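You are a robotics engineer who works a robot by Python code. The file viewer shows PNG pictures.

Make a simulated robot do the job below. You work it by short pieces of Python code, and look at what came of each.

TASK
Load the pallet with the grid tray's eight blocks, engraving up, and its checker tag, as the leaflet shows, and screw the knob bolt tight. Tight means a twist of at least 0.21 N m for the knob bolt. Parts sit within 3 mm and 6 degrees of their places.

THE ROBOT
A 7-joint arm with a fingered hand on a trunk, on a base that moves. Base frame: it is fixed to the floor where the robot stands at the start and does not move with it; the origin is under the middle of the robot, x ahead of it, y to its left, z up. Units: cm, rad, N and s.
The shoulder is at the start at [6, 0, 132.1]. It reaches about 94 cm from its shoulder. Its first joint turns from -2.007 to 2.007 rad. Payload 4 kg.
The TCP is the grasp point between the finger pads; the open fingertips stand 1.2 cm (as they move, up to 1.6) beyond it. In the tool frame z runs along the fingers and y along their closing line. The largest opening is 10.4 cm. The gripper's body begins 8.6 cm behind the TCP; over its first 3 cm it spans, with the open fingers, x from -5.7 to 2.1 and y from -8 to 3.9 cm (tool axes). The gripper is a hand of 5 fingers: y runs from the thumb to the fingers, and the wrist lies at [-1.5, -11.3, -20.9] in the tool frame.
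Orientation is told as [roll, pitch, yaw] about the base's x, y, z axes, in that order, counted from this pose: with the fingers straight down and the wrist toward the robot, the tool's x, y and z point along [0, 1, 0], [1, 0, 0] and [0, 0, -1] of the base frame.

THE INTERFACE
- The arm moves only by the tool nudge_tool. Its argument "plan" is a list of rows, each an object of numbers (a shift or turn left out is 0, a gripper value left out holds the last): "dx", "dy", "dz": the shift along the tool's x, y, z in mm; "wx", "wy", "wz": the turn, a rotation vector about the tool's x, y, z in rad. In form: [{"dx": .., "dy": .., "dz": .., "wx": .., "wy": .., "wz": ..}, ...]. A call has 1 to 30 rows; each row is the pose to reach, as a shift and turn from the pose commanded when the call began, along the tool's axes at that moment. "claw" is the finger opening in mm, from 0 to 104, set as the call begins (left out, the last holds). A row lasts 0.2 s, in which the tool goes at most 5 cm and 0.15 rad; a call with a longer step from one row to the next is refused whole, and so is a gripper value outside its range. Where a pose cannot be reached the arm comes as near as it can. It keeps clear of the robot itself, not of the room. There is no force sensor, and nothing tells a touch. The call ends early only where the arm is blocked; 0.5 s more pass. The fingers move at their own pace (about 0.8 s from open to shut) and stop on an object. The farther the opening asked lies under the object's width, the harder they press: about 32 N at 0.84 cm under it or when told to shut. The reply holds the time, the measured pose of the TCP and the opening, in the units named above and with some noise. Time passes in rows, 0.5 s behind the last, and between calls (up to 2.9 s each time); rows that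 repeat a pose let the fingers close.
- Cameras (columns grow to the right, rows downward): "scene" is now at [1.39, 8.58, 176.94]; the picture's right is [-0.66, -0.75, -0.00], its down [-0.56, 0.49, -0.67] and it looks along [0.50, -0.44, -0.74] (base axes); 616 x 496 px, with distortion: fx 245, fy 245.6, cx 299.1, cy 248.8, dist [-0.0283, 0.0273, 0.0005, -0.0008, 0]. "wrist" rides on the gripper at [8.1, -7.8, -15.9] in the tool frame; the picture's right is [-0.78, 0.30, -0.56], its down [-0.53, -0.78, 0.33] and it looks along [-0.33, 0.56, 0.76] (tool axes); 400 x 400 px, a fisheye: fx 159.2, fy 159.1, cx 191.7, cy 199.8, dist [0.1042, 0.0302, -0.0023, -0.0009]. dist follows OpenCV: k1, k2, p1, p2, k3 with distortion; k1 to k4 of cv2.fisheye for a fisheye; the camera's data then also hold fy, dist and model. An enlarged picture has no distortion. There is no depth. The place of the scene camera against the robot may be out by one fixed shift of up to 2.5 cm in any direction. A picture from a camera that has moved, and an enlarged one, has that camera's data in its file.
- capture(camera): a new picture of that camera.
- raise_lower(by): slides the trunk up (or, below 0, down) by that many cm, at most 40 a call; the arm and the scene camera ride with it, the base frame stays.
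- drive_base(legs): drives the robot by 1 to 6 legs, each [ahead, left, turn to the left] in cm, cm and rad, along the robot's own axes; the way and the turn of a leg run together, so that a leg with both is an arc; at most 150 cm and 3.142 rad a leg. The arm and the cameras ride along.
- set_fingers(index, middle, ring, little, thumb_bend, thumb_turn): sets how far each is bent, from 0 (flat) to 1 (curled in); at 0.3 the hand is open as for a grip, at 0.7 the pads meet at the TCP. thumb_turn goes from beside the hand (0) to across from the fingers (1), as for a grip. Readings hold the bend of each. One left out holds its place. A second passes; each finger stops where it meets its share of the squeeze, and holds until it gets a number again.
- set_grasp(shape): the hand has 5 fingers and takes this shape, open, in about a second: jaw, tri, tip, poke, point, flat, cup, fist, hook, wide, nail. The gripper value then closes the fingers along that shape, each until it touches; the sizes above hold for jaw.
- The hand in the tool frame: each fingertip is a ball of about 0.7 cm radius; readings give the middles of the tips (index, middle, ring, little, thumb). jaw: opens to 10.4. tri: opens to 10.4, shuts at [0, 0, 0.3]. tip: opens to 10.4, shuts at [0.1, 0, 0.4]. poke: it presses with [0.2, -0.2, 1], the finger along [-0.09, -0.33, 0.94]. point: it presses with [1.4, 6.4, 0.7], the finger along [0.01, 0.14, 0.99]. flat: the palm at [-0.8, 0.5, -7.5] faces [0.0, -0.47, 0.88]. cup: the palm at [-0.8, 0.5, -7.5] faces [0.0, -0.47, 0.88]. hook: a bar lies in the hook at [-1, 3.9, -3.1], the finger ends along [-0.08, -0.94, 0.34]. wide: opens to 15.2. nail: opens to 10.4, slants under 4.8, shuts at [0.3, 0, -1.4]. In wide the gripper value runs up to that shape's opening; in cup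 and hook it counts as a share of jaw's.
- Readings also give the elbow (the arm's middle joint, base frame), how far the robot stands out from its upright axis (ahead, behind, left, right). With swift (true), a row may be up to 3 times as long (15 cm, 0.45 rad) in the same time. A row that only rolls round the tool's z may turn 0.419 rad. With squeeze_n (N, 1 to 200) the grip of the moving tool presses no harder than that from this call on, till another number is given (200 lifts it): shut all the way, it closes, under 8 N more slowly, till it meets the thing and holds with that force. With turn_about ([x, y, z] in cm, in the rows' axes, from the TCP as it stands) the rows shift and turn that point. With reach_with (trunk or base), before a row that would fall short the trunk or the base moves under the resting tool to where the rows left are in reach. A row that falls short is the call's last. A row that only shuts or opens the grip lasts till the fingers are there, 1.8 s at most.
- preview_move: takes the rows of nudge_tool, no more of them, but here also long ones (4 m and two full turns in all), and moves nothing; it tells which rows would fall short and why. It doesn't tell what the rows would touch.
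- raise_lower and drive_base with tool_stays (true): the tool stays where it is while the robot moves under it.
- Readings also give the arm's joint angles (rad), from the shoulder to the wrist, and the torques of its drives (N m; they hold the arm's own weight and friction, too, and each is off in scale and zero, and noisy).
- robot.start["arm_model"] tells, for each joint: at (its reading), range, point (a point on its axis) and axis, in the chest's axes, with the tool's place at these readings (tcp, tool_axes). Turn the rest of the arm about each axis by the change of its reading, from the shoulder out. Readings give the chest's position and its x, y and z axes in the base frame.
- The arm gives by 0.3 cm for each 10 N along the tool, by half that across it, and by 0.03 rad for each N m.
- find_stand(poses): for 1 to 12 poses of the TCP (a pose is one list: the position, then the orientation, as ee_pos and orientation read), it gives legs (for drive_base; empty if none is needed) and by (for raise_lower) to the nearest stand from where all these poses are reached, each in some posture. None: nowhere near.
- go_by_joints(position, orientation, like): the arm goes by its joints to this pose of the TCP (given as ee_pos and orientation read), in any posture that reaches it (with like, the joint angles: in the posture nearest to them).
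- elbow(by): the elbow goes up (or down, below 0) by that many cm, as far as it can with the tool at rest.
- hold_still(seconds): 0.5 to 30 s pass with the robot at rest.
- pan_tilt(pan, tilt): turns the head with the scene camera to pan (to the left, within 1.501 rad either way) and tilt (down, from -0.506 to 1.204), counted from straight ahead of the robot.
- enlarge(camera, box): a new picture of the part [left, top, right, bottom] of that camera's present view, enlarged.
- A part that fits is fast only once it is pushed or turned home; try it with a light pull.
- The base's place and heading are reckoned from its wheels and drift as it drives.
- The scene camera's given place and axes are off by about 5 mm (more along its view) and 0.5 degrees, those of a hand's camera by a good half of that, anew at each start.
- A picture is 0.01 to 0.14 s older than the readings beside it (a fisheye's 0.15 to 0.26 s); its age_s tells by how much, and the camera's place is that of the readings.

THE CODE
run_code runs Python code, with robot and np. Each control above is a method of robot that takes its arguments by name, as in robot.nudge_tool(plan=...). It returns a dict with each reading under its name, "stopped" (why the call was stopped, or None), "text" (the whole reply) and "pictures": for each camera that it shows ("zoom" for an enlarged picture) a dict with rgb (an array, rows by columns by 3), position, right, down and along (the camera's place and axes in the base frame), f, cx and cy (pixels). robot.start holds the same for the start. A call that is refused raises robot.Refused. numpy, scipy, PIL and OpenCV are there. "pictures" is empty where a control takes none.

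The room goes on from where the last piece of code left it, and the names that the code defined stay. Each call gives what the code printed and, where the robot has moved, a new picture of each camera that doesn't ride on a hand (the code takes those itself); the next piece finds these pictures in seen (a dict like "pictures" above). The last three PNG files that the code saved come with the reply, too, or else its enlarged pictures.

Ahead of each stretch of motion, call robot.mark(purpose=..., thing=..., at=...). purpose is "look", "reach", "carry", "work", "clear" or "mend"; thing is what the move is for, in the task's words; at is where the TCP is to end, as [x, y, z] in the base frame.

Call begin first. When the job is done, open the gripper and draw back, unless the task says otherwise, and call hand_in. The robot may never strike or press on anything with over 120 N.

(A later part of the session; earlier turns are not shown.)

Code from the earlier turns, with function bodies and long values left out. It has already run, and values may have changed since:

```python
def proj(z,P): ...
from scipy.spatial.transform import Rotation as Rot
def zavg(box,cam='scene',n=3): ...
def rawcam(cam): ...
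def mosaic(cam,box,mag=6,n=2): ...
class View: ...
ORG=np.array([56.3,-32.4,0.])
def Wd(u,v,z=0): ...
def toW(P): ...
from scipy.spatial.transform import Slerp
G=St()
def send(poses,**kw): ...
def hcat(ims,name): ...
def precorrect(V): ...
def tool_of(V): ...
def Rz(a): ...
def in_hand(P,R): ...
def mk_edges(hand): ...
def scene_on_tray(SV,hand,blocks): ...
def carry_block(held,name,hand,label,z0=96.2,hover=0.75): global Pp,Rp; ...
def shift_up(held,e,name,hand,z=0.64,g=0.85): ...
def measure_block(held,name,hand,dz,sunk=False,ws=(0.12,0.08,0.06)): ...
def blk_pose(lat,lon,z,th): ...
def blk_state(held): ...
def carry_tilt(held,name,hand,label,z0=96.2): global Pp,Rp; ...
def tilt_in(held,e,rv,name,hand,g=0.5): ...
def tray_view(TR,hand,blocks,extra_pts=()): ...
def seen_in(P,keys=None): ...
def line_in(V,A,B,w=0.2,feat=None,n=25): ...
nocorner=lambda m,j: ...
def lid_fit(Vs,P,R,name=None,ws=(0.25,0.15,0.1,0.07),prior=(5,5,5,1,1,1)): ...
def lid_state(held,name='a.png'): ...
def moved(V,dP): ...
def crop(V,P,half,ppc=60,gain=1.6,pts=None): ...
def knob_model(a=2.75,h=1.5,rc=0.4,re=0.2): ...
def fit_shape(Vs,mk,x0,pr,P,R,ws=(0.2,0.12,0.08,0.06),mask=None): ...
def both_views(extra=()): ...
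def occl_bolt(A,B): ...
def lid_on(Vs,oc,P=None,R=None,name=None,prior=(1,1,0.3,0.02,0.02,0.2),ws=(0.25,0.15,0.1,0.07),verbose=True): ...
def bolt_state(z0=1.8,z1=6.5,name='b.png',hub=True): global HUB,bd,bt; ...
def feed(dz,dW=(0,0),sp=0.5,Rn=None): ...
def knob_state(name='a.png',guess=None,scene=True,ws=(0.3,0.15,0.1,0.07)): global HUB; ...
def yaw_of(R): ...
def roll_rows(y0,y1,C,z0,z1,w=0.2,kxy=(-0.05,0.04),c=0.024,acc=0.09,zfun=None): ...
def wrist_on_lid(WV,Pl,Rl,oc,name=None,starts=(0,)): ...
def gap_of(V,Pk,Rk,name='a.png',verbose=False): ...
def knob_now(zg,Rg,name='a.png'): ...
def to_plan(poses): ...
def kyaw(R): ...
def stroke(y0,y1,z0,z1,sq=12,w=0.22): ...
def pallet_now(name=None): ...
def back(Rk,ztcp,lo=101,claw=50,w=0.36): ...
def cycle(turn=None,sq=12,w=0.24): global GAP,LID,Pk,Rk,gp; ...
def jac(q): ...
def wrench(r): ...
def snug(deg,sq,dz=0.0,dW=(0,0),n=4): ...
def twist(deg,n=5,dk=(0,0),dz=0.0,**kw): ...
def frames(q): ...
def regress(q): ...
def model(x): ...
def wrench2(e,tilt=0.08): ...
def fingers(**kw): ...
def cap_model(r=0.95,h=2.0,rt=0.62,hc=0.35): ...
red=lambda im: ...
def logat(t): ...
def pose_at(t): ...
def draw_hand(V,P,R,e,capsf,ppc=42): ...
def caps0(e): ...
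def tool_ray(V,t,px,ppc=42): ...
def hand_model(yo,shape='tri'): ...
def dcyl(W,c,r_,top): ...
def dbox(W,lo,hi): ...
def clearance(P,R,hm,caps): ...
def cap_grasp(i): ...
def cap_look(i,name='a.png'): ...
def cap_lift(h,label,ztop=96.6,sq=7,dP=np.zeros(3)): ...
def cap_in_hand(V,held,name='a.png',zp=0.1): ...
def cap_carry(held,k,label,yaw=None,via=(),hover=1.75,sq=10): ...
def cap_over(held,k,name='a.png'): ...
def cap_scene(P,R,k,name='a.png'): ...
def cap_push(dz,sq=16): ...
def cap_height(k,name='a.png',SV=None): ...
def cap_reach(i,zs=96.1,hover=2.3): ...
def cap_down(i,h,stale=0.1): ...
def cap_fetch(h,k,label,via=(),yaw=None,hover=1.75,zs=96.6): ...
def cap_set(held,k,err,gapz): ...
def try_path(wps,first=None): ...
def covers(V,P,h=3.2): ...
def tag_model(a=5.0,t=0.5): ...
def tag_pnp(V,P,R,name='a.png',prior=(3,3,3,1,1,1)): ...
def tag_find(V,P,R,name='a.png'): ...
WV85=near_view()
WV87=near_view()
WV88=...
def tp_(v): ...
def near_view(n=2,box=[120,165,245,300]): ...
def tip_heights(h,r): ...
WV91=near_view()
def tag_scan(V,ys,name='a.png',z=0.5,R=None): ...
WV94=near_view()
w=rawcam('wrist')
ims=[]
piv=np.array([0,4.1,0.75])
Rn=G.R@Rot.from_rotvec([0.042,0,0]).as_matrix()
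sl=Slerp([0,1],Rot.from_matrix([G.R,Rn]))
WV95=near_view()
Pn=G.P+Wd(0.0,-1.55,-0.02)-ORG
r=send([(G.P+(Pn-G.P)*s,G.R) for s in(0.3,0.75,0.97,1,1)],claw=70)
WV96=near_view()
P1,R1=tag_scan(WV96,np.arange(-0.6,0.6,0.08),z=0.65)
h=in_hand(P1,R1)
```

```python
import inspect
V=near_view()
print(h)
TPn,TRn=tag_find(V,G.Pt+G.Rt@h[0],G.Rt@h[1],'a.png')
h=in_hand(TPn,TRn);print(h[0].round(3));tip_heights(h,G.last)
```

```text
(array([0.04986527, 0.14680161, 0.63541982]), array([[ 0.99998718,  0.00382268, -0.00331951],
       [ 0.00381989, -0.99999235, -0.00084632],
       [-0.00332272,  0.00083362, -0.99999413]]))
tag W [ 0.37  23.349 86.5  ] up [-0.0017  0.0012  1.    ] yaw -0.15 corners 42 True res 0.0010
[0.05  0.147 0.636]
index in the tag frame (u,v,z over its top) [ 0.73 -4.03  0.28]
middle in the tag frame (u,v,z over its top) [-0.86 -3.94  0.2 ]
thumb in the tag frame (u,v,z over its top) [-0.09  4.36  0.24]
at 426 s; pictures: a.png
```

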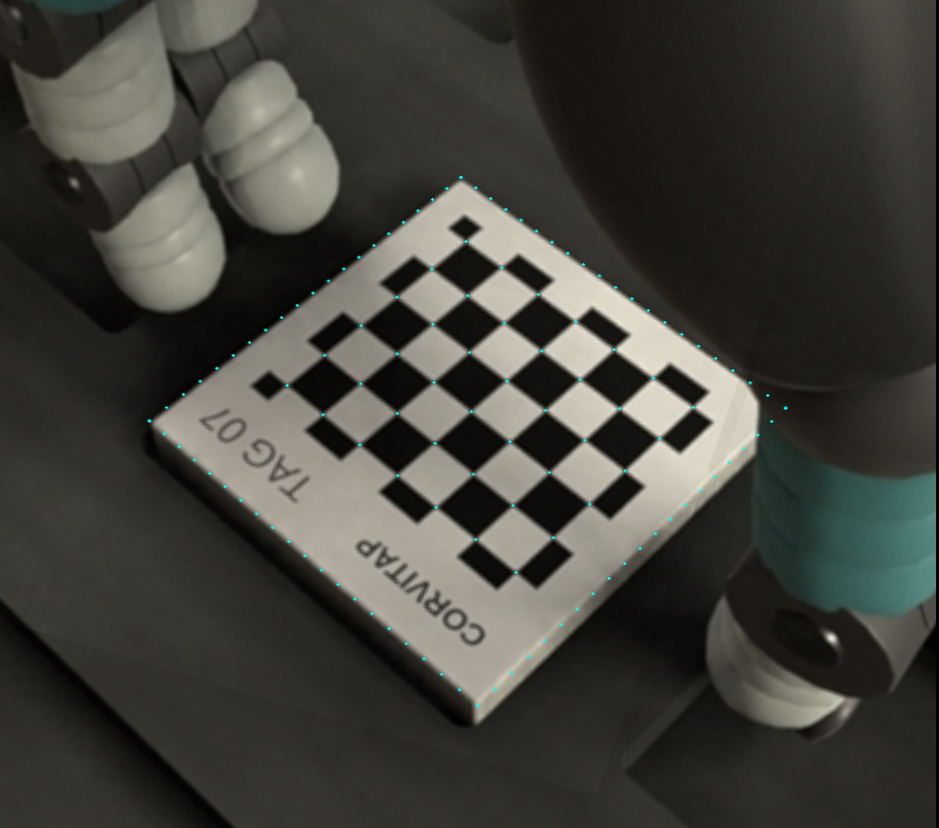

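```python
for P_,R_,e in G.log[-26:]:
    ft=np.array(e['fingertips']);print(e['time'],e['shape'],'w',e['width'],'cmd',toW(P_).round(2),'ee z',e['ee_pos'][2],ft[0],ft[1],ft[4]);
for P_,R_,e in G.log[-6:]: wrench2(e)
```

```text
370.6 jaw w 1.1 cmd [ 9.02  7.96 96.46] ee z 96.61 [0.58 1.19 0.36] [-1.06  1.16  0.43] [-0.07 -1.52  0.31]
372.4 jaw w 1.1 cmd [ 8.91  7.77 94.01] ee z 94.35 [0.58 1.19 0.36] [-1.06  1.16  0.43] [-0.07 -1.52  0.31]
373.3 jaw w 0.99 cmd [ 8.91  7.77 92.86] ee z 93.29 [0.69 1.1  0.38] [-0.99  1.09  0.38] [ 0.04 -1.31  0.19]
379.6 jaw w 2.77 cmd [27.05 -1.36 89.88] ee z 90.07 [0.7  2.1  0.48] [-1.06  2.1   0.38] [-0.02 -2.18  0.2 ]
380.7 jaw w 2.77 cmd [26.95 -1.28 87.5 ] ee z 87.79 [0.7  2.1  0.48] [-1.06  2.1   0.38] [-0.02 -2.18  0.2 ]
386.9 jaw w 1.12 cmd [-4.62  8.11 96.4 ] ee z 96.58 [0.62 1.14 0.47] [-1.1   1.25  0.36] [-0.04 -1.41  0.33]
388.8 jaw w 1.02 cmd [-4.49  7.88 94.  ] ee z 94.18 [0.62 1.14 0.47] [-1.1   1.25  0.36] [-0.04 -1.48  0.21]
389.6 jaw w 1.01 cmd [-4.49  7.88 92.8 ] ee z 93.35 [0.62 0.88 0.34] [-1.19  1.23  0.35] [-0.15 -1.34  0.17]
392.5 jaw w 2.91 cmd [ 0.37 23.25 88.88] ee z 88.89 [0.5  2.09 0.42] [-1.16  2.13  0.27] [ 0.   -2.18  0.26]
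394.0 jaw w 5.89 cmd [ 0.49 23.13 86.73] ee z 86.95 [0.59 3.7  0.38] [-1.05  3.66  0.33] [ 0.03 -3.79  0.3 ]
396.1 jaw w 3.98 cmd [ 0.49 23.13 89.13] ee z 89.3 [0.6  2.68 0.44] [-1.09  2.64  0.44] [ 0.04 -2.82  0.35]
397.7 jaw w 5.68 cmd [ 0.39 23.18 86.73] ee z 87.25 [0.6  3.65 0.44] [-1.18  3.48  0.39] [ 0.08 -3.61  0.29]
398.7 jaw w 4.79 cmd [ 0.39 23.18 86.73] ee z 87.0 [0.64 3.04 0.41] [-1.07  2.98  0.3 ] [-0.03 -3.41  0.27]
399.9 jaw w 3.94 cmd [ 0.39 23.15 86.72] ee z 87.24 [0.63 2.63 0.4 ] [-1.09  2.67  0.32] [-0.05 -2.64  0.2 ]
401.1 jaw w 4.1 cmd [ 0.39 23.15 89.52] ee z 89.83 [0.58 2.82 0.43] [-1.11  2.79  0.38] [ 0.06 -2.8   0.28]
403.7 nail w 5.76 cmd [ 0.39 23.15 88.32] ee z 88.39 [ 0.08  3.3  -0.58] [-0.91 -0.45 -4.86] [ 0.11 -3.34 -0.8 ]
405.1 nail w 5.59 cmd [ 0.39 23.15 85.94] ee z 86.18 [ 0.01  3.5  -0.86] [-0.94 -0.42 -4.72] [-0.02 -3.61 -0.9 ]
405.9 nail w 5.6 cmd [ 0.39 23.15 85.74] ee z 85.95 [ 0.01  3.5  -0.86] [-0.94 -0.42 -4.72] [-0.15 -3.63 -0.77]
406.8 nail w 3.92 cmd [ 0.39 23.15 85.74] ee z 86.02 [ 0.19  2.51 -1.41] [-0.94 -0.42 -4.72] [ 0.07 -2.6  -1.47]
409.7 nail w 0.0 cmd [ 0.32 24.91 88.4 ] ee z 88.5 [ 0.33  0.4  -1.41] [-0.86 -0.25 -5.57] [ 0.33 -0.75 -1.6 ]
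412.4 tri w 8.57 cmd [ 0.32 24.91 86.6 ] ee z 86.91 [0.86 4.98 0.43] [-0.87  5.    0.36] [-0.07 -4.94  0.32]
414.6 tri w 6.58 cmd [ 0.38 24.91 86.75] ee z 87.03 [0.92 4.78 0.37] [-0.94  4.68  0.29] [ 0.14 -3.07  0.36]
417.1 tri w 5.79 cmd [ 0.38 24.91 86.75] ee z 87.15 [0.87 4.52 0.48] [-0.95  4.5   0.4 ] [ 0.01 -2.19  0.16]
420.1 tri w 5.75 cmd [ 0.38 24.91 86.75] ee z 87.15 [0.87 4.52 0.48] [-0.95  4.5   0.4 ] [ 0.01 -2.19  0.16]
424.3 tri w 5.32 cmd [ 0.38 24.88 86.92] ee z 87.27 [0.93 4.27 0.44] [-0.86  4.33  0.39] [-0.01 -1.86  0.18]
426.0 tri w 7.06 cmd [ 0.38 23.33 86.9 ] ee z 87.18 [0.76 4.18 0.35] [-0.83  4.08  0.44] [-0.02 -4.21  0.4 ]
412.4 w 8.57 F [ 0.6  1.4 -3.8] M [ 0.03  0.01 -0.12] about the bolt -0.19 +- 0.07
414.6 w 6.58 F [ 0.2  1.6 -0.9] M [ 0.02  0.01 -0.  ] about the bolt 0.03 +- 0.07
417.1 w 5.79 F [ 0.8  3.  -2.9] M [-0.01  0.01 -0.09] about the bolt -0.15 +- 0.07
420.1 w 5.75 F [ 0.5  3.4 -2.7] M [ 0.02  0.01 -0.01] about the bolt 0.01 +- 0.07
424.3 w 5.32 F [ 1.5  4.7 -2.2] M [ 0.03 -0.01  0.01] about the bolt -0.11 +- 0.07
426.0 w 7.06 F [-0.1 -0.4 -3.3] M [ 0.03  0.02 -0.06] about the bolt -0.07 +- 0.07
at 426 s; pictures: none, as the robot has not moved
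```

```python
Pn=G.P+G.Rt@np.array([0.0,0.13,0])+[0,0,0.14]
robot.mark(purpose='reach',thing='checker tag',at=(Pn+G.off).round(1).tolist())
r=send([(Pn,G.R)]*4,claw=59,squeeze_n=5);wrench2(r)
V=near_view();TPn,TRn=tag_find(V,TPn,TRn,'a.png');h=in_hand(TPn,TRn);print(h[0].round(3));tip_heights(h,r)
```

```text
t 427.3 W [ 0.24 23.25 87.23] read-cmd(W) [-0.14  0.05  0.19] rot [ 0.    -0.001  0.001] w 5.96 stopped None
  tips [[0.87, 3.6, 0.34], [-0.95, 3.59, 0.37], [-0.06, -3.77, 0.21]] q [-1.168, 1.672, -1.272, 1.365, 0.929, 1.19, 1.59] chest z 122.48
427.3 w 5.96 F [ 0.3  0.4 -0.5] M [ 0.02  0.01 -0.02] about the bolt -0.06 +- 0.07
tag W [ 0.476 23.412 86.576] up [-0.0042  0.0025  1.    ] yaw -0.20 corners 42 True res 0.0010
[ 0.094 -0.135  0.684]
index in the tag frame (u,v,z over its top) [ 0.79 -3.73  0.33]
middle in the tag frame (u,v,z over its top) [-1.03 -3.73  0.31]
thumb in the tag frame (u,v,z over its top) [-0.16  3.63  0.48]
at 427 s; pictures: scene, a.png
```

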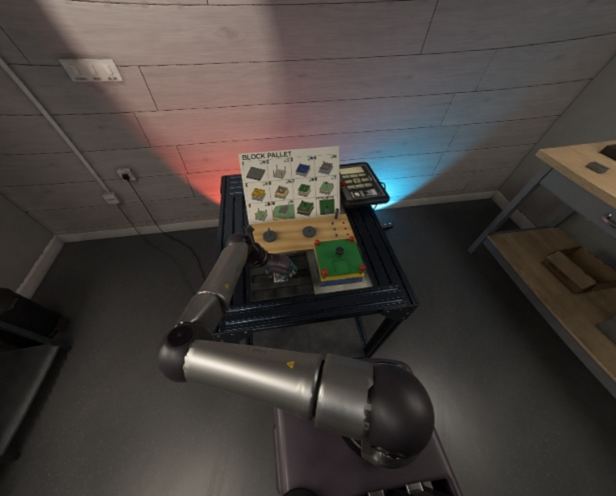

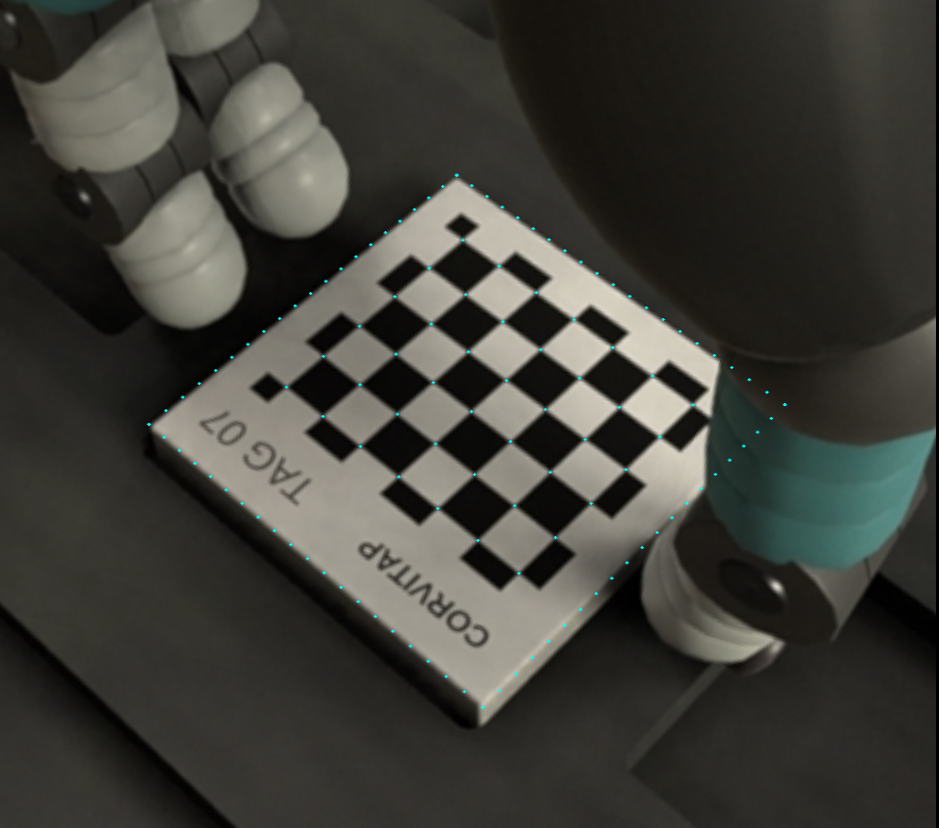

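```python
Pn=G.P+G.Rt@np.array([0.0,-0.03,0])+[0,0,-0.05]
r=send([(Pn,G.R)]*6,claw=0,squeeze_n=5);wrench2(r);print(r['bend'])
V=near_view();TPn,TRn=tag_find(V,TPn,TRn,'a.png');h=in_hand(TPn,TRn);print(h[0].round(3));tip_heights(h,r)
```

```text
t 429.5 W [ 0.33 23.23 87.41] read-cmd(W) [-0.05  0.    0.42] rot [-0.006 -0.002  0.001] w 3.48 stopped None
  tips [[0.81, 2.34, 0.37], [-0.89, 2.53, 0.41], [-0.06, -2.5, 0.22]] q [-1.168, 1.672, -1.276, 1.365, 0.925, 1.192, 1.592] chest z 122.48
429.5 w 3.48 F [ 0.9  2.5 -6.5] M [ 0.01  0.02 -0.06] about the bolt -0.16 +- 0.07
[0.58, 0.56, 1.0, 1.0, 0.56, 1.0]
tag W [ 0.407 23.526 86.562] up [-0.0013  0.0041  1.    ] yaw -0.16 corners 30 False res 0.0011
[ 0.087 -0.239  0.894]
index in the tag frame (u,v,z over its top) [ 0.73 -2.58  0.53]
middle in the tag frame (u,v,z over its top) [-0.97 -2.77  0.49]
thumb in the tag frame (u,v,z over its top) [-0.15  2.26  0.67]
at 430 s; pictures: scene, a.png
```

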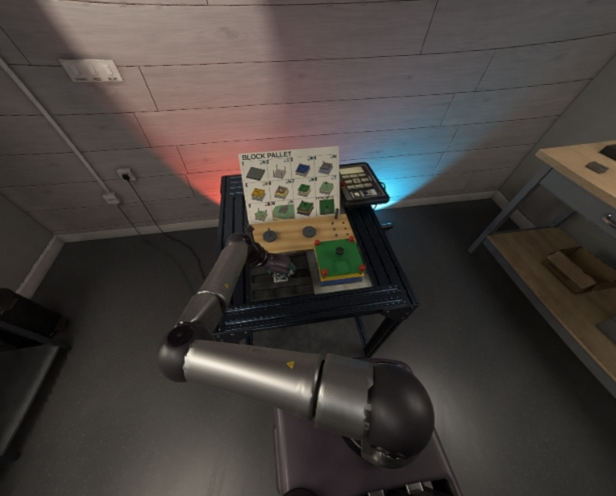

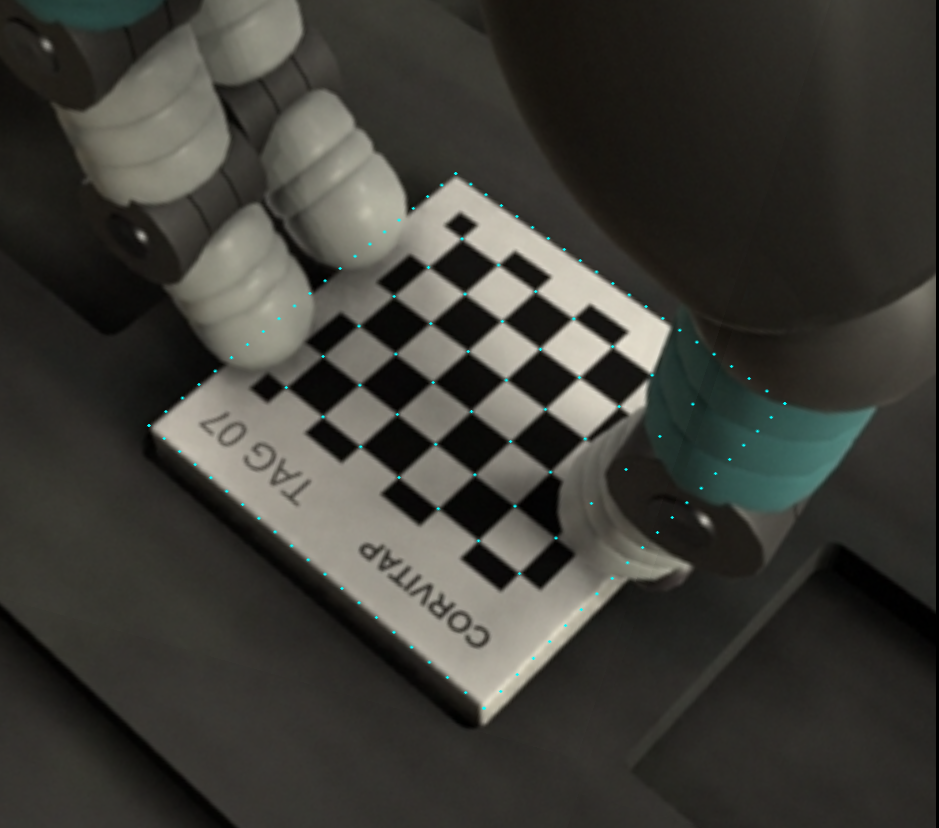

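```python
for P_,R_,e in G.log[-20:]:
    print(e['shape'],'cmd z %.2f ee z %.2f'%(P_[2],e['ee_pos'][2]),e['bend'],end=' ');wrench2(e)
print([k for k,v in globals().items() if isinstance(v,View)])
import os,glob
print(sorted(glob.glob('*.png'),key=os.path.getmtime)[-12:])
print(robot.start['text'][:3000])
```

```text
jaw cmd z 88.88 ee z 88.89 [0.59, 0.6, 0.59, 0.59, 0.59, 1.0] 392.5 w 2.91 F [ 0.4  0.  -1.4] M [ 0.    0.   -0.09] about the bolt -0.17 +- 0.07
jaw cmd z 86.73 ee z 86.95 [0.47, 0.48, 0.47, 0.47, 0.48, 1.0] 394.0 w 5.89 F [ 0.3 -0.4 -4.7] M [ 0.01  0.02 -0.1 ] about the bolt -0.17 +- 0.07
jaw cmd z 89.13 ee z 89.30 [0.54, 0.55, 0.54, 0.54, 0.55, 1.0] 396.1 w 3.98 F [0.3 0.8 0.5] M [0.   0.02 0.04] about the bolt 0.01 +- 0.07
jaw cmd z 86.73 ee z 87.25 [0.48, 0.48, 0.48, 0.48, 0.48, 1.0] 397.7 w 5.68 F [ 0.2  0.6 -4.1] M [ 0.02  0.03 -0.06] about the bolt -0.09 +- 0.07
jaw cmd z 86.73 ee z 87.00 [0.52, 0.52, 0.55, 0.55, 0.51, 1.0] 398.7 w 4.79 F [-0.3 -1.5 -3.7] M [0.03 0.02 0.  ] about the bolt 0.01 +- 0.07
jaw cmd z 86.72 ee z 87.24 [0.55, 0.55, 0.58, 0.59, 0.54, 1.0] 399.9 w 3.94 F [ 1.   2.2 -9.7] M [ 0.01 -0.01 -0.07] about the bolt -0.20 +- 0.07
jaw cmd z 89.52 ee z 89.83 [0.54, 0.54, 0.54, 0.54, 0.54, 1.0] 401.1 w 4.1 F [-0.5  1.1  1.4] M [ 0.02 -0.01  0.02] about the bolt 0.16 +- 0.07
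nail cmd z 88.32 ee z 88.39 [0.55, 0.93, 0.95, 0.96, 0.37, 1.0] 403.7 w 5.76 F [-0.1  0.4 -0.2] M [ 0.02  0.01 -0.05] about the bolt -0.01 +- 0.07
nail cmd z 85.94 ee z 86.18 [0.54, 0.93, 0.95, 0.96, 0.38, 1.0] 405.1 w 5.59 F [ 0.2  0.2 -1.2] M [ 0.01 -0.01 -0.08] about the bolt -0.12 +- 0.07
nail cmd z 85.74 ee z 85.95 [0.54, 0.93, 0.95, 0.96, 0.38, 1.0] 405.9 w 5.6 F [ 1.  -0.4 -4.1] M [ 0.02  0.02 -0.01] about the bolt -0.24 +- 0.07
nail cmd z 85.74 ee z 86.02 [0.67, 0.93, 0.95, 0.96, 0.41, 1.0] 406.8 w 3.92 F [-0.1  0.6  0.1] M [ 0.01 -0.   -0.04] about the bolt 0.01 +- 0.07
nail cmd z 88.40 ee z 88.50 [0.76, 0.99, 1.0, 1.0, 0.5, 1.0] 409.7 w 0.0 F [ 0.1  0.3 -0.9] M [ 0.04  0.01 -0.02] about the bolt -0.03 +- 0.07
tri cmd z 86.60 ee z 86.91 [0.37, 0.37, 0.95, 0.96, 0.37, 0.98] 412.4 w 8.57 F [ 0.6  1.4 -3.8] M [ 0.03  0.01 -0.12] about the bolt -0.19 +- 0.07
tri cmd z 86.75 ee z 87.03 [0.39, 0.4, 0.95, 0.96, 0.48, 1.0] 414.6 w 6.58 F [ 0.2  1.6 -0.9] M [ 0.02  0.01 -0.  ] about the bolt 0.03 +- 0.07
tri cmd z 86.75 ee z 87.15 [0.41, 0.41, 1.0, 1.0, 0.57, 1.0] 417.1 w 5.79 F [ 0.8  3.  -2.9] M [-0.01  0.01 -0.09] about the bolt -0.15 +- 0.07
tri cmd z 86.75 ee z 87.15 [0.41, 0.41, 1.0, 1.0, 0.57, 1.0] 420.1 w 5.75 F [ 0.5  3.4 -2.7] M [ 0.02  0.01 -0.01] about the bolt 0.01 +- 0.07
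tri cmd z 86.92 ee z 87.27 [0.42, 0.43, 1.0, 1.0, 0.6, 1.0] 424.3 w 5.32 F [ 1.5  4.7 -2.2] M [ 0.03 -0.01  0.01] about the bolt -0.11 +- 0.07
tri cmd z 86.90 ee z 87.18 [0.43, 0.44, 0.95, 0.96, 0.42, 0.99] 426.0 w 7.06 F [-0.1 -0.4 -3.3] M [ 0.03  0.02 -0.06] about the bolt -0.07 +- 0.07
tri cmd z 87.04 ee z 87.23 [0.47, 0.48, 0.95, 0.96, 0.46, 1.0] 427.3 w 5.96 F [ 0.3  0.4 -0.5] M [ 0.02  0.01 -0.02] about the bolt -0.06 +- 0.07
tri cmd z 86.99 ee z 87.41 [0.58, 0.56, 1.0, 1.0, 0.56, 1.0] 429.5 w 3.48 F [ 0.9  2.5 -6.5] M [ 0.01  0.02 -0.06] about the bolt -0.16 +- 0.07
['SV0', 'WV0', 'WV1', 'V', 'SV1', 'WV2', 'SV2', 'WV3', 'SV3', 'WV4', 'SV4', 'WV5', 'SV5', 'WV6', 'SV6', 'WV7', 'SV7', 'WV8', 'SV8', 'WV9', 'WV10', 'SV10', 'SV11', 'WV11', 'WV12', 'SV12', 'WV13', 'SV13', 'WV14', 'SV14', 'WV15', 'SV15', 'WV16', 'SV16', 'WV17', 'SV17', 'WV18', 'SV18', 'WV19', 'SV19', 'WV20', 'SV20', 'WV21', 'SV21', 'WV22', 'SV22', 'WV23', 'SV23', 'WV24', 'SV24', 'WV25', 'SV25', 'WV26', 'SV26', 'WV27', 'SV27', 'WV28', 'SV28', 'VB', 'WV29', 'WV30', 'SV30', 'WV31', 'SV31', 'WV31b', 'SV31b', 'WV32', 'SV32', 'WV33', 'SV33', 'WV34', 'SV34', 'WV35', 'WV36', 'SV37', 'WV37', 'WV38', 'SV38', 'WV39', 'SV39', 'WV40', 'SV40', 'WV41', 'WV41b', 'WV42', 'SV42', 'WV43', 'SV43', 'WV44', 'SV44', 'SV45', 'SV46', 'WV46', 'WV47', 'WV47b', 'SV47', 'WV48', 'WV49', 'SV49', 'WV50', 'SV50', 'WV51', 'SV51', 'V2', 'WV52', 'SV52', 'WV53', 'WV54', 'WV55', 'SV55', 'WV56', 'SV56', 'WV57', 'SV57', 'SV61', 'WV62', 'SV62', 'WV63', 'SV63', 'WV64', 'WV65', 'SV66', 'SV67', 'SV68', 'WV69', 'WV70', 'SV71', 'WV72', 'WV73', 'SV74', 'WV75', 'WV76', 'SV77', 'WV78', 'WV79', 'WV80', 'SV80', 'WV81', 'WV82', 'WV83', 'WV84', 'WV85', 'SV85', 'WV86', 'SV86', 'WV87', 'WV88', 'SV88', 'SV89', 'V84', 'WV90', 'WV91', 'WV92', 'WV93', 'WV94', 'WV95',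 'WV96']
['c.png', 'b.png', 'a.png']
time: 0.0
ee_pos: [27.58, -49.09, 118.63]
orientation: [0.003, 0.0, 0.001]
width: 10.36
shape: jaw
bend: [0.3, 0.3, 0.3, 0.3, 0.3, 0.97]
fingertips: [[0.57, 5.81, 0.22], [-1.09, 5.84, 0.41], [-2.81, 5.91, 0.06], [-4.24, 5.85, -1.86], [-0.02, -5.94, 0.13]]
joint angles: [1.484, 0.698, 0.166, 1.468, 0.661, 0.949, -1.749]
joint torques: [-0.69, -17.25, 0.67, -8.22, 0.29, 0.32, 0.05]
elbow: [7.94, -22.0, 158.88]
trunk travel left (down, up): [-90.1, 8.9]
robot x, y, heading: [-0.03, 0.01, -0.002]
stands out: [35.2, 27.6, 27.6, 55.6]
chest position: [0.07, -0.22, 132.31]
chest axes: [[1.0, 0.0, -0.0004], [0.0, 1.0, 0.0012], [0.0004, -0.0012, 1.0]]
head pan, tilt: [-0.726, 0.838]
at 430 s; pictures: none, as the robot has not moved
```

```python
ims=[]
for nm in ['WV90','WV91','WV92','WV93','WV94','WV95','WV96']:
    Vv=globals()[nm];rd=getattr(Vv,'read',None)
    print(nm,None if rd is None else (rd['time'],rd['shape'],rd['width']))
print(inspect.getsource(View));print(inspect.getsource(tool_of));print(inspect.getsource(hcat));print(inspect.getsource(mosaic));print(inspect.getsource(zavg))
def tcrop(Vv,Ploc=(0,0,0),half=(5.2,4.0),ppc=50,gain=1.8):
    Pt,Rt=tool_of(Vv);return crop(Vv,Pt+Rt@np.array(Ploc,float),half,ppc=ppc,gain=gain)
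hcat([tcrop(globals()[n]) for n in ['WV91','WV92','WV93']],'a.png')
hcat([tcrop(globals()[n]) for n in ['WV94','WV95','WV96']],'b.png')
```

```text
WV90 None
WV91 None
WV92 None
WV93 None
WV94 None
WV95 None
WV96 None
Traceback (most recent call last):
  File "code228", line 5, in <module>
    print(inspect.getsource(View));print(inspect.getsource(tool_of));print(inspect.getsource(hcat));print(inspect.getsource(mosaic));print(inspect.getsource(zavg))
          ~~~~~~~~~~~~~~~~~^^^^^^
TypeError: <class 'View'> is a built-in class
at 430 s; pictures: none, as the robot has not moved
```

```python
def tcrop(Vv,Ploc=(0,0,0),half=(5.2,4.0),ppc=50,gain=1.8):
    Pt,Rt=tool_of(Vv);return crop(Vv,Pt+Rt@np.array(Ploc,float),half,ppc=ppc,gain=gain)
hcat([tcrop(globals()[n]) for n in ['WV91','WV92','WV93']],'a.png')
hcat([tcrop(globals()[n]) for n in ['WV94','WV95','WV96']],'b.png')
```

```text
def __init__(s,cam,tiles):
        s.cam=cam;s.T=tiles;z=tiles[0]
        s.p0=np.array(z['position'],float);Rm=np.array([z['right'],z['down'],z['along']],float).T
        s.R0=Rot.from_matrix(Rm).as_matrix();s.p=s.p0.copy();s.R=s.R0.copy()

at 430 s; pictures: a.png, b.png
```

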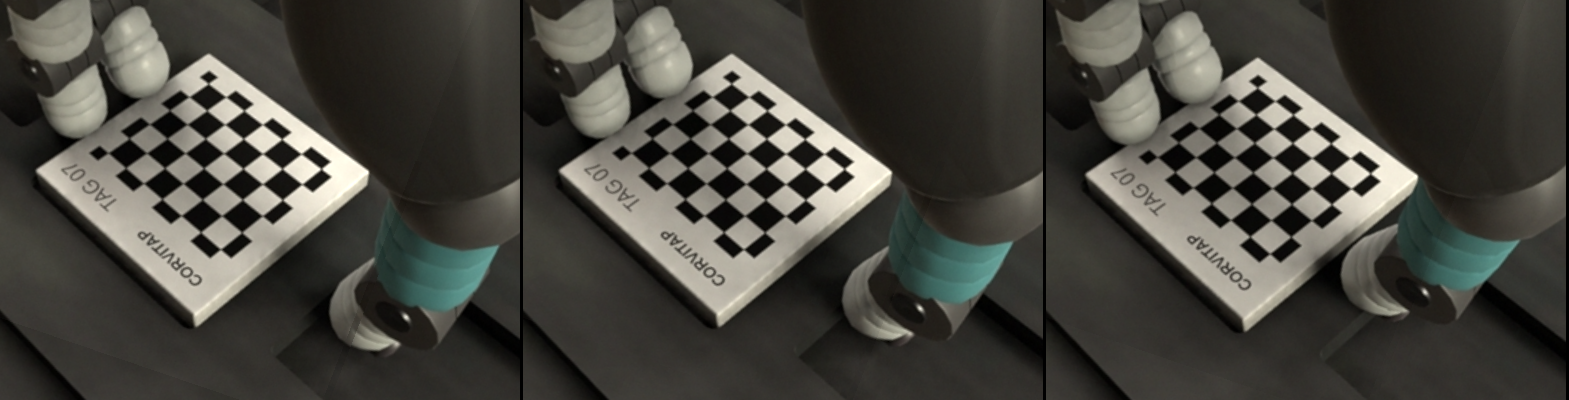

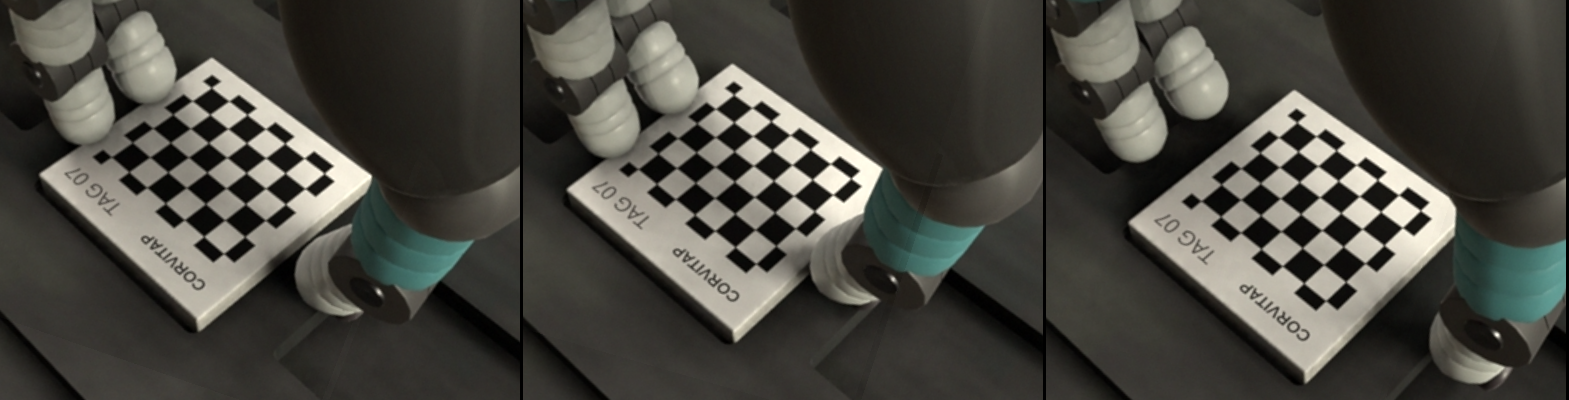

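```python
hcat([tcrop(globals()[n]) for n in ['WV83','WV84','WV85']],'a.png')
hcat([tcrop(globals()[n]) for n in ['WV86','WV87','WV88']],'b.png')
hcat([tcrop(globals()[n]) for n in ['V84','WV90','WV82']],'c.png')
```

```text
at 430 s; pictures: a.png, b.png, c.png
```

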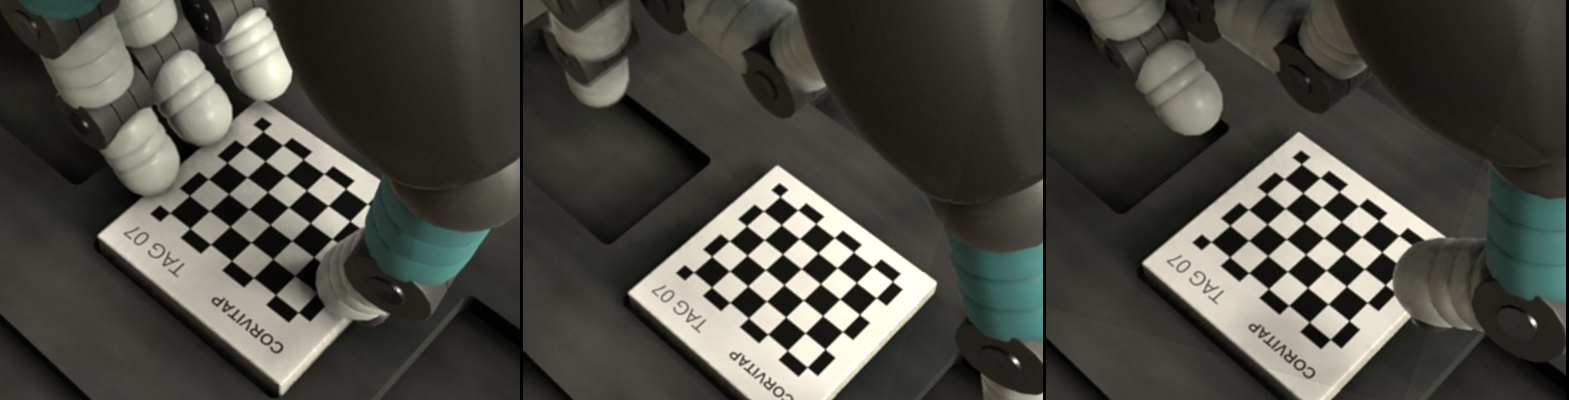

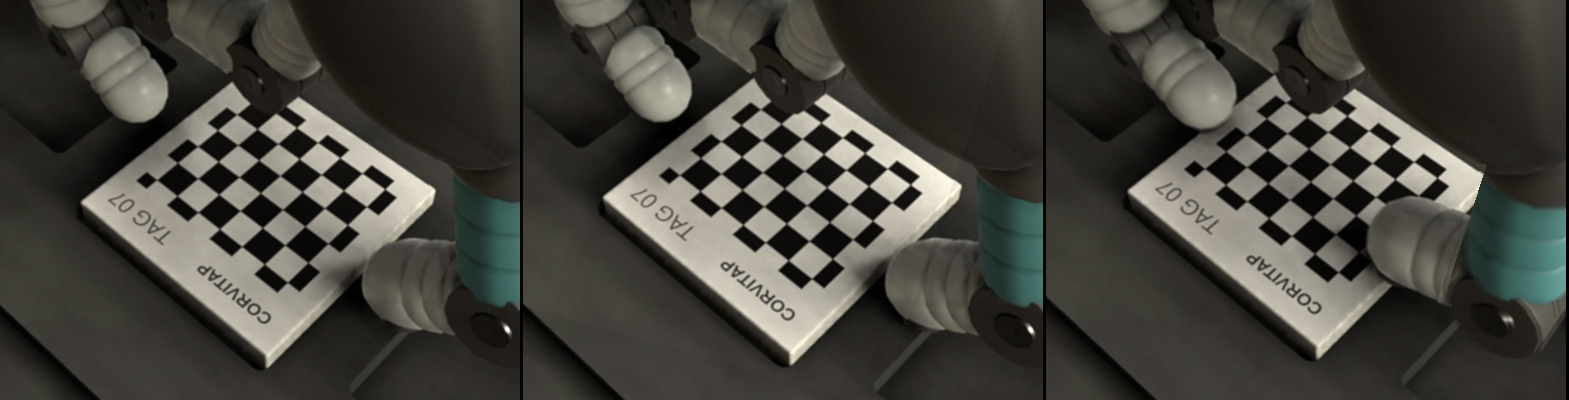

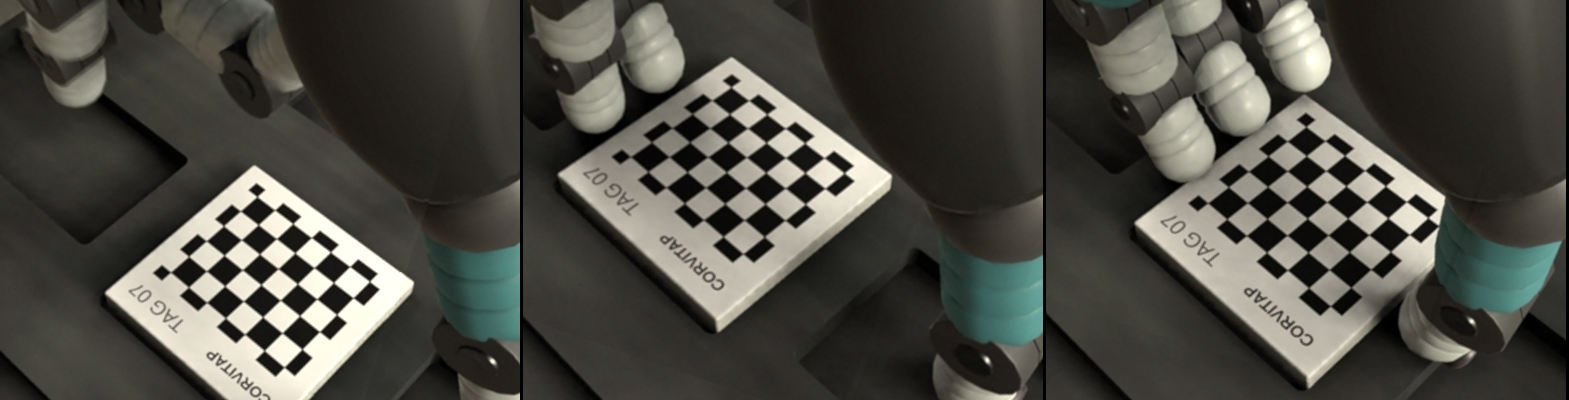

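```python
hcat([tcrop(WV87,(0,3.5,-0.8),(1.8,1.8),140,2.4),tcrop(WV88,(0.1,2.5,-1.4),(1.8,1.8),140,2.4),tcrop(WV85,(0.1,3.3,-0.7),(1.8,1.8),140,2.4)],'a.png')
hcat([tcrop(WV87,(0,-3.8,-0.8),(1.8,1.8),140,2.4),tcrop(WV88,(0.1,-2.8,-1.4),(1.8,1.8),140,2.4),tcrop(WV85,(0.1,-3.5,-0.7),(1.8,1.8),140,2.4)],'b.png')
hcat([tcrop(WV96,(0,-4.2,0.3),(1.8,1.8),140,2.4),tcrop(V,(0,-2.5,0.3),(1.8,1.8),140,2.4),tcrop(WV91,(0,-3.1,0.3),(1.8,1.8),140,2.4)],'c.png')
```

```text
at 430 s; pictures: a.png, b.png, c.png
```

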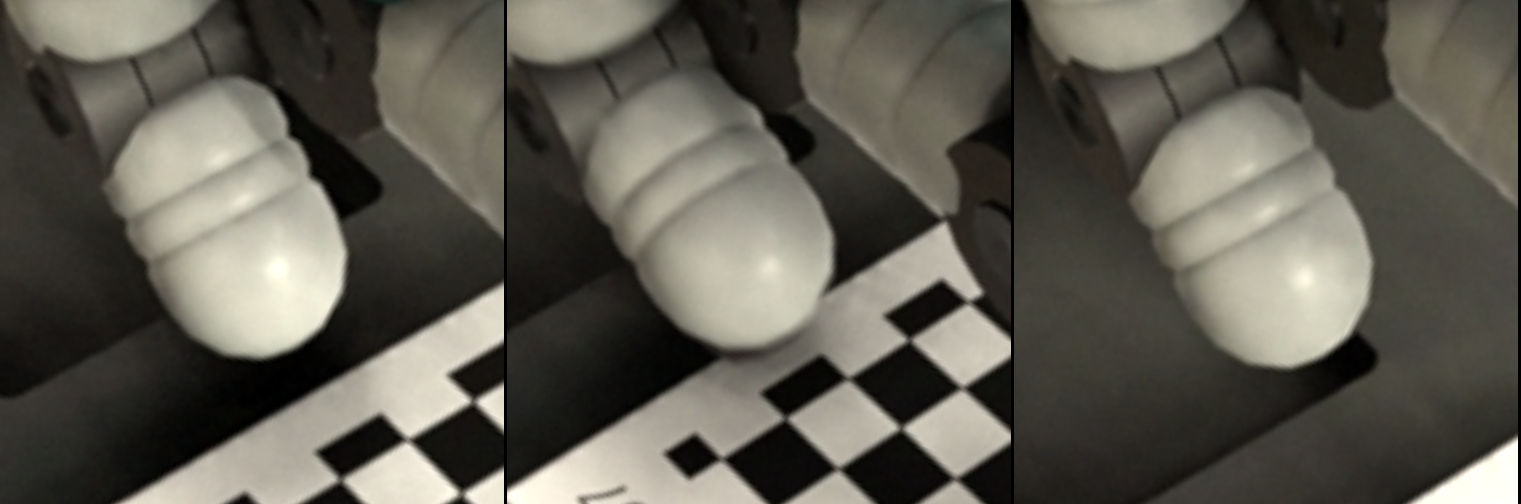

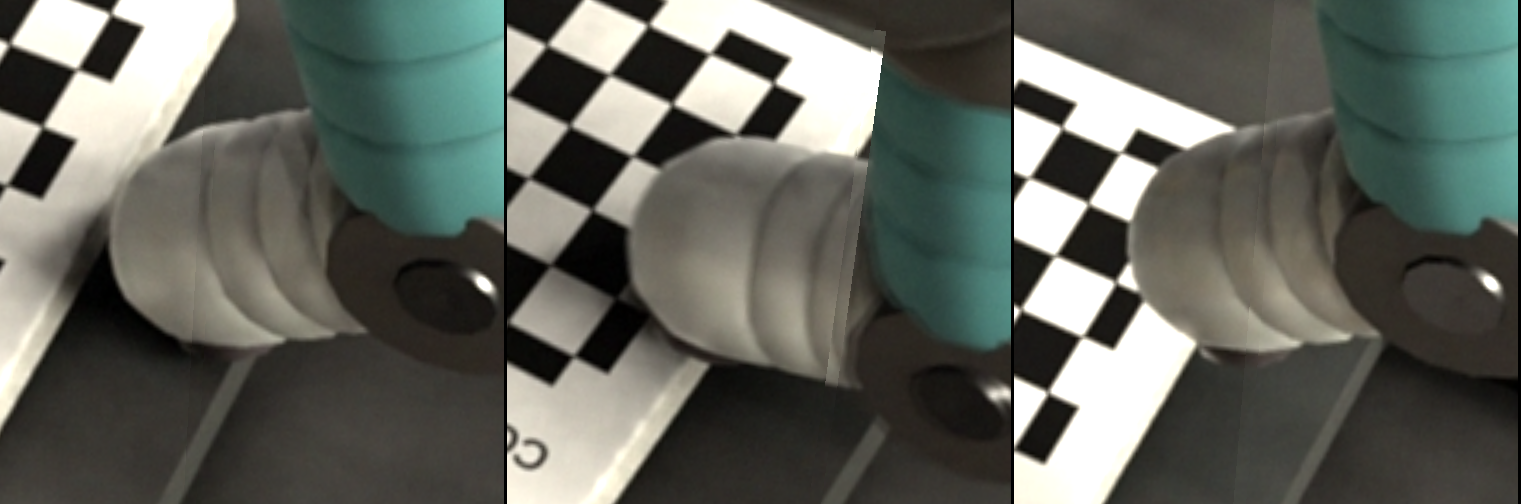

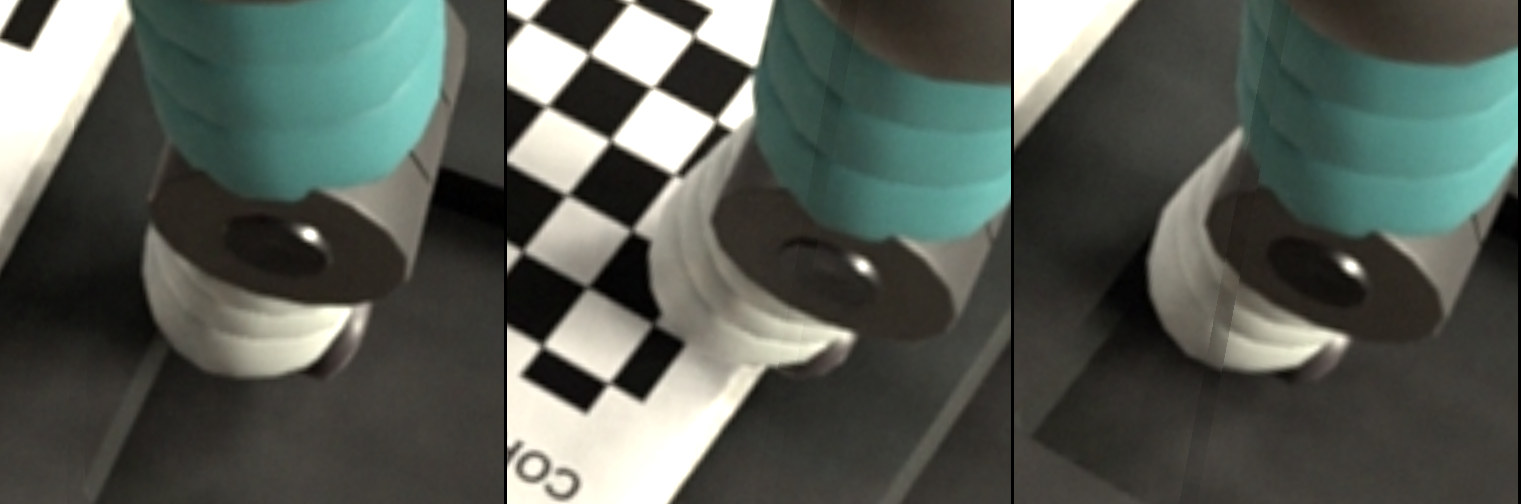

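```python
Pup=G.P+[0,0,1.1]
robot.mark(purpose='mend',thing='checker tag',at=(Pup+G.off).round(1).tolist())
r=send([(G.P+[0,0,0.4],G.R),(G.P+[0,0,0.9],G.R),(Pup,G.R)],claw=50,squeeze_n=200)
r=robot.set_grasp(shape='nail');G.last=r;print(r['width'],r['fingertips'])
Pn=Pup+G.Rt@np.array([0,-0.1,0]);Pn[2]=86.35
robot.mark(purpose='reach',thing='checker tag',at=(Pn+[0,0,0.2]).round(1).tolist())
rows=[(Pup+(Pn-Pup)*s,G.R) for s in (0,0,0.1,0.35,0.65,0.88,0.97,1)]
r=send(rows,claw=49.5);wrench2(r);print(r['bend'])
V=near_view();WN1=V;TPn,TRn=tag_find(V,TPn,TRn,'a.png');h=in_hand(TPn,TRn);print(h[0].round(3));tip_heights(h,r)
hcat([tcrop(V,(0.1,3.1,-1.3),(1.8,1.8),140,2.4),tcrop(V,(0.1,-3.3,-1.3),(1.8,1.8),140,2.4)],'b.png')
```

```text
t 430.6 W [ 0.35 23.25 88.19] read-cmd(W) [-0.03  0.02  0.1 ] rot [-0.    -0.001  0.001] w 5.0 stopped None
  tips [[0.9, 3.25, 0.5], [-0.9, 3.3, 0.44], [-0.02, -3.34, 0.27]] q [-1.173, 1.653, -1.279, 1.375, 0.916, 1.197, 1.581] chest z 122.48
9.3 [[0.29, 5.91, 0.2], [-0.94, -0.37, -4.15], [-2.53, -0.63, -5.59], [-3.63, -0.85, -6.13], [-0.04, -5.92, 0.19]]
t 434.4 W [ 0.33 23.44 86.48] read-cmd(W) [-0.05  0.11  0.13] rot [-0.    -0.001  0.001] w 4.96 stopped None
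  tips [[0.11, 3.28, -1.3], [-0.88, -0.41, -4.62], [0.0, -3.23, -1.35]] q [-1.164, 1.677, -1.258, 1.354, 0.925, 1.18, 1.606] chest z 122.48
434.4 w 4.96 F [ 0.2  0.3 -1.3] M [ 0.01  0.01 -0.02] about the bolt -0.07 +- 0.07
[0.58, 0.93, 0.95, 0.96, 0.38, 1.0]
tag W [ 0.382 23.464 86.41 ] up [-0.0033  0.0017  1.    ] yaw -0.24 corners 42 True res 0.0012
[ 0.112 -0.024  0.112]
index in the tag frame (u,v,z over its top) [ 0.01 -3.31  1.4 ]
middle in the tag frame (u,v,z over its top) [-0.98  0.37  4.74]
thumb in the tag frame (u,v,z over its top) [-0.12  3.2   1.47]
at 434 s; pictures: scene, a.png, b.png
```

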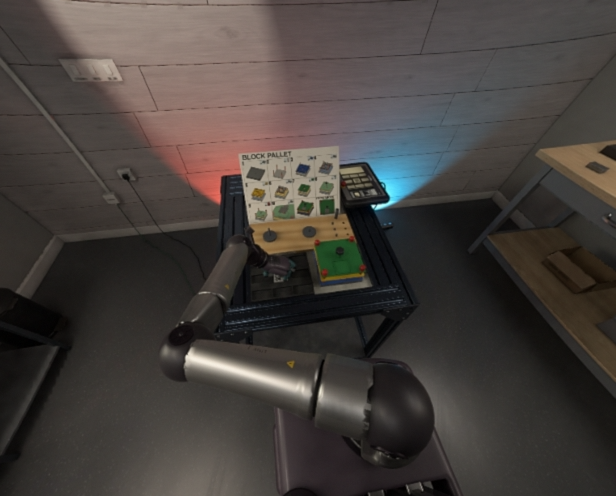

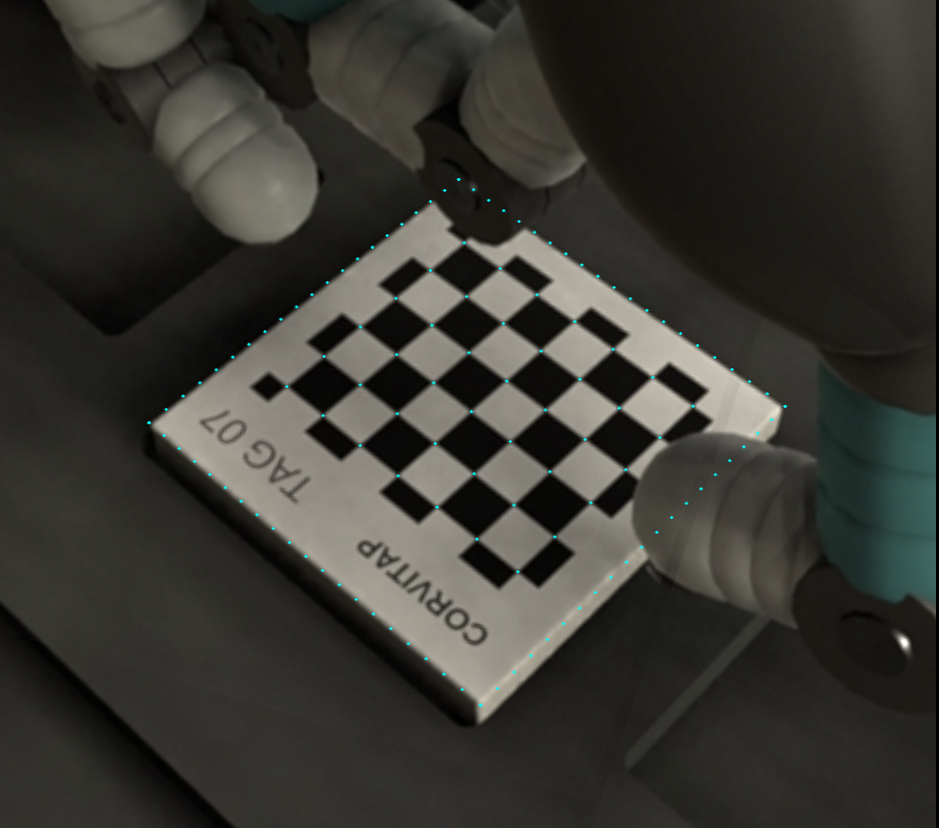

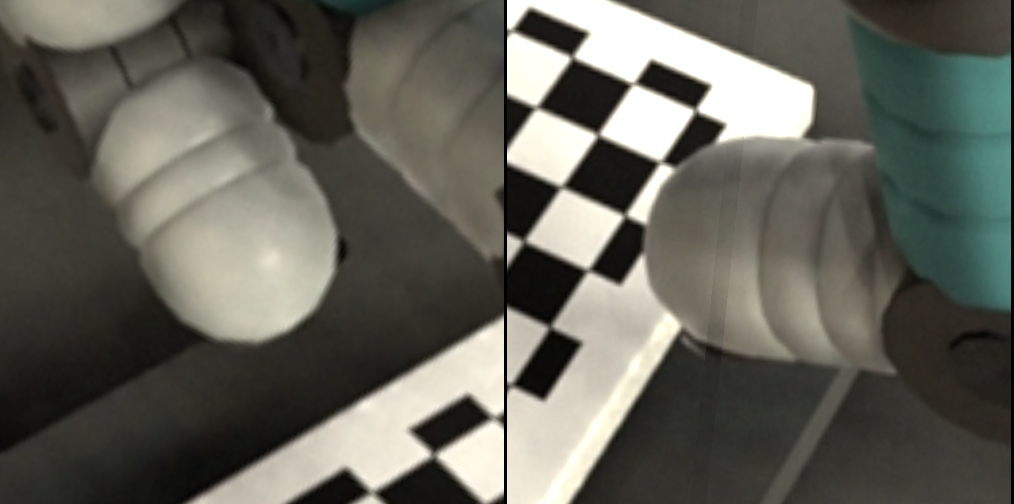

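```python
Pn=G.P+G.Rt@np.array([0.03,-0.04,0])+[0,0,-1.2]
robot.mark(purpose='reach',thing='checker tag',at=(Pn+G.off).round(1).tolist())
P0_=G.P.copy()
r=send([(P0_+(Pn-P0_)*s,G.R) for s in (0.25,0.55,0.8,0.95,1)]);wrench2(r);print(r['bend'])
V=near_view();WN2=V;TPn,TRn=tag_find(V,TPn,TRn,'a.png');h=in_hand(TPn,TRn);print(h[0].round(3));tip_heights(h,r)
hcat([tcrop(V,(0.1,3.1,-1.3),(1.8,1.8),140,2.4),tcrop(V,(0.1,-3.3,-1.3),(1.8,1.8),140,2.4)],'b.png')
```

```text
t 435.7 W [ 0.32 23.53 85.44] read-cmd(W) [-0.09  0.16  0.29] rot [-0.003 -0.003  0.001] w 4.94 stopped None
  tips [[0.11, 3.28, -1.3], [-0.88, -0.41, -4.62], [0.01, -3.26, -1.37]] q [-1.161, 1.712, -1.262, 1.332, 0.953, 1.182, 1.616] chest z 122.81
435.7 w 4.94 F [ 0.1  0.6 -4.1] M [ 0.    0.02 -0.08] about the bolt -0.08 +- 0.07
[0.58, 0.93, 0.95, 0.96, 0.38, 1.0]
tag W [ 0.424 23.477 86.429] up [-0.0061 -0.0001  1.    ] yaw -0.12 corners 33 False res 0.0016
[ 0.062  0.116 -1.036]
index in the tag frame (u,v,z over its top) [ 0.06 -3.16  0.26]
middle in the tag frame (u,v,z over its top) [-0.93  0.52  3.59]
thumb in the tag frame (u,v,z over its top) [-0.06  3.38  0.34]
at 436 s; pictures: scene, a.png, b.png
```

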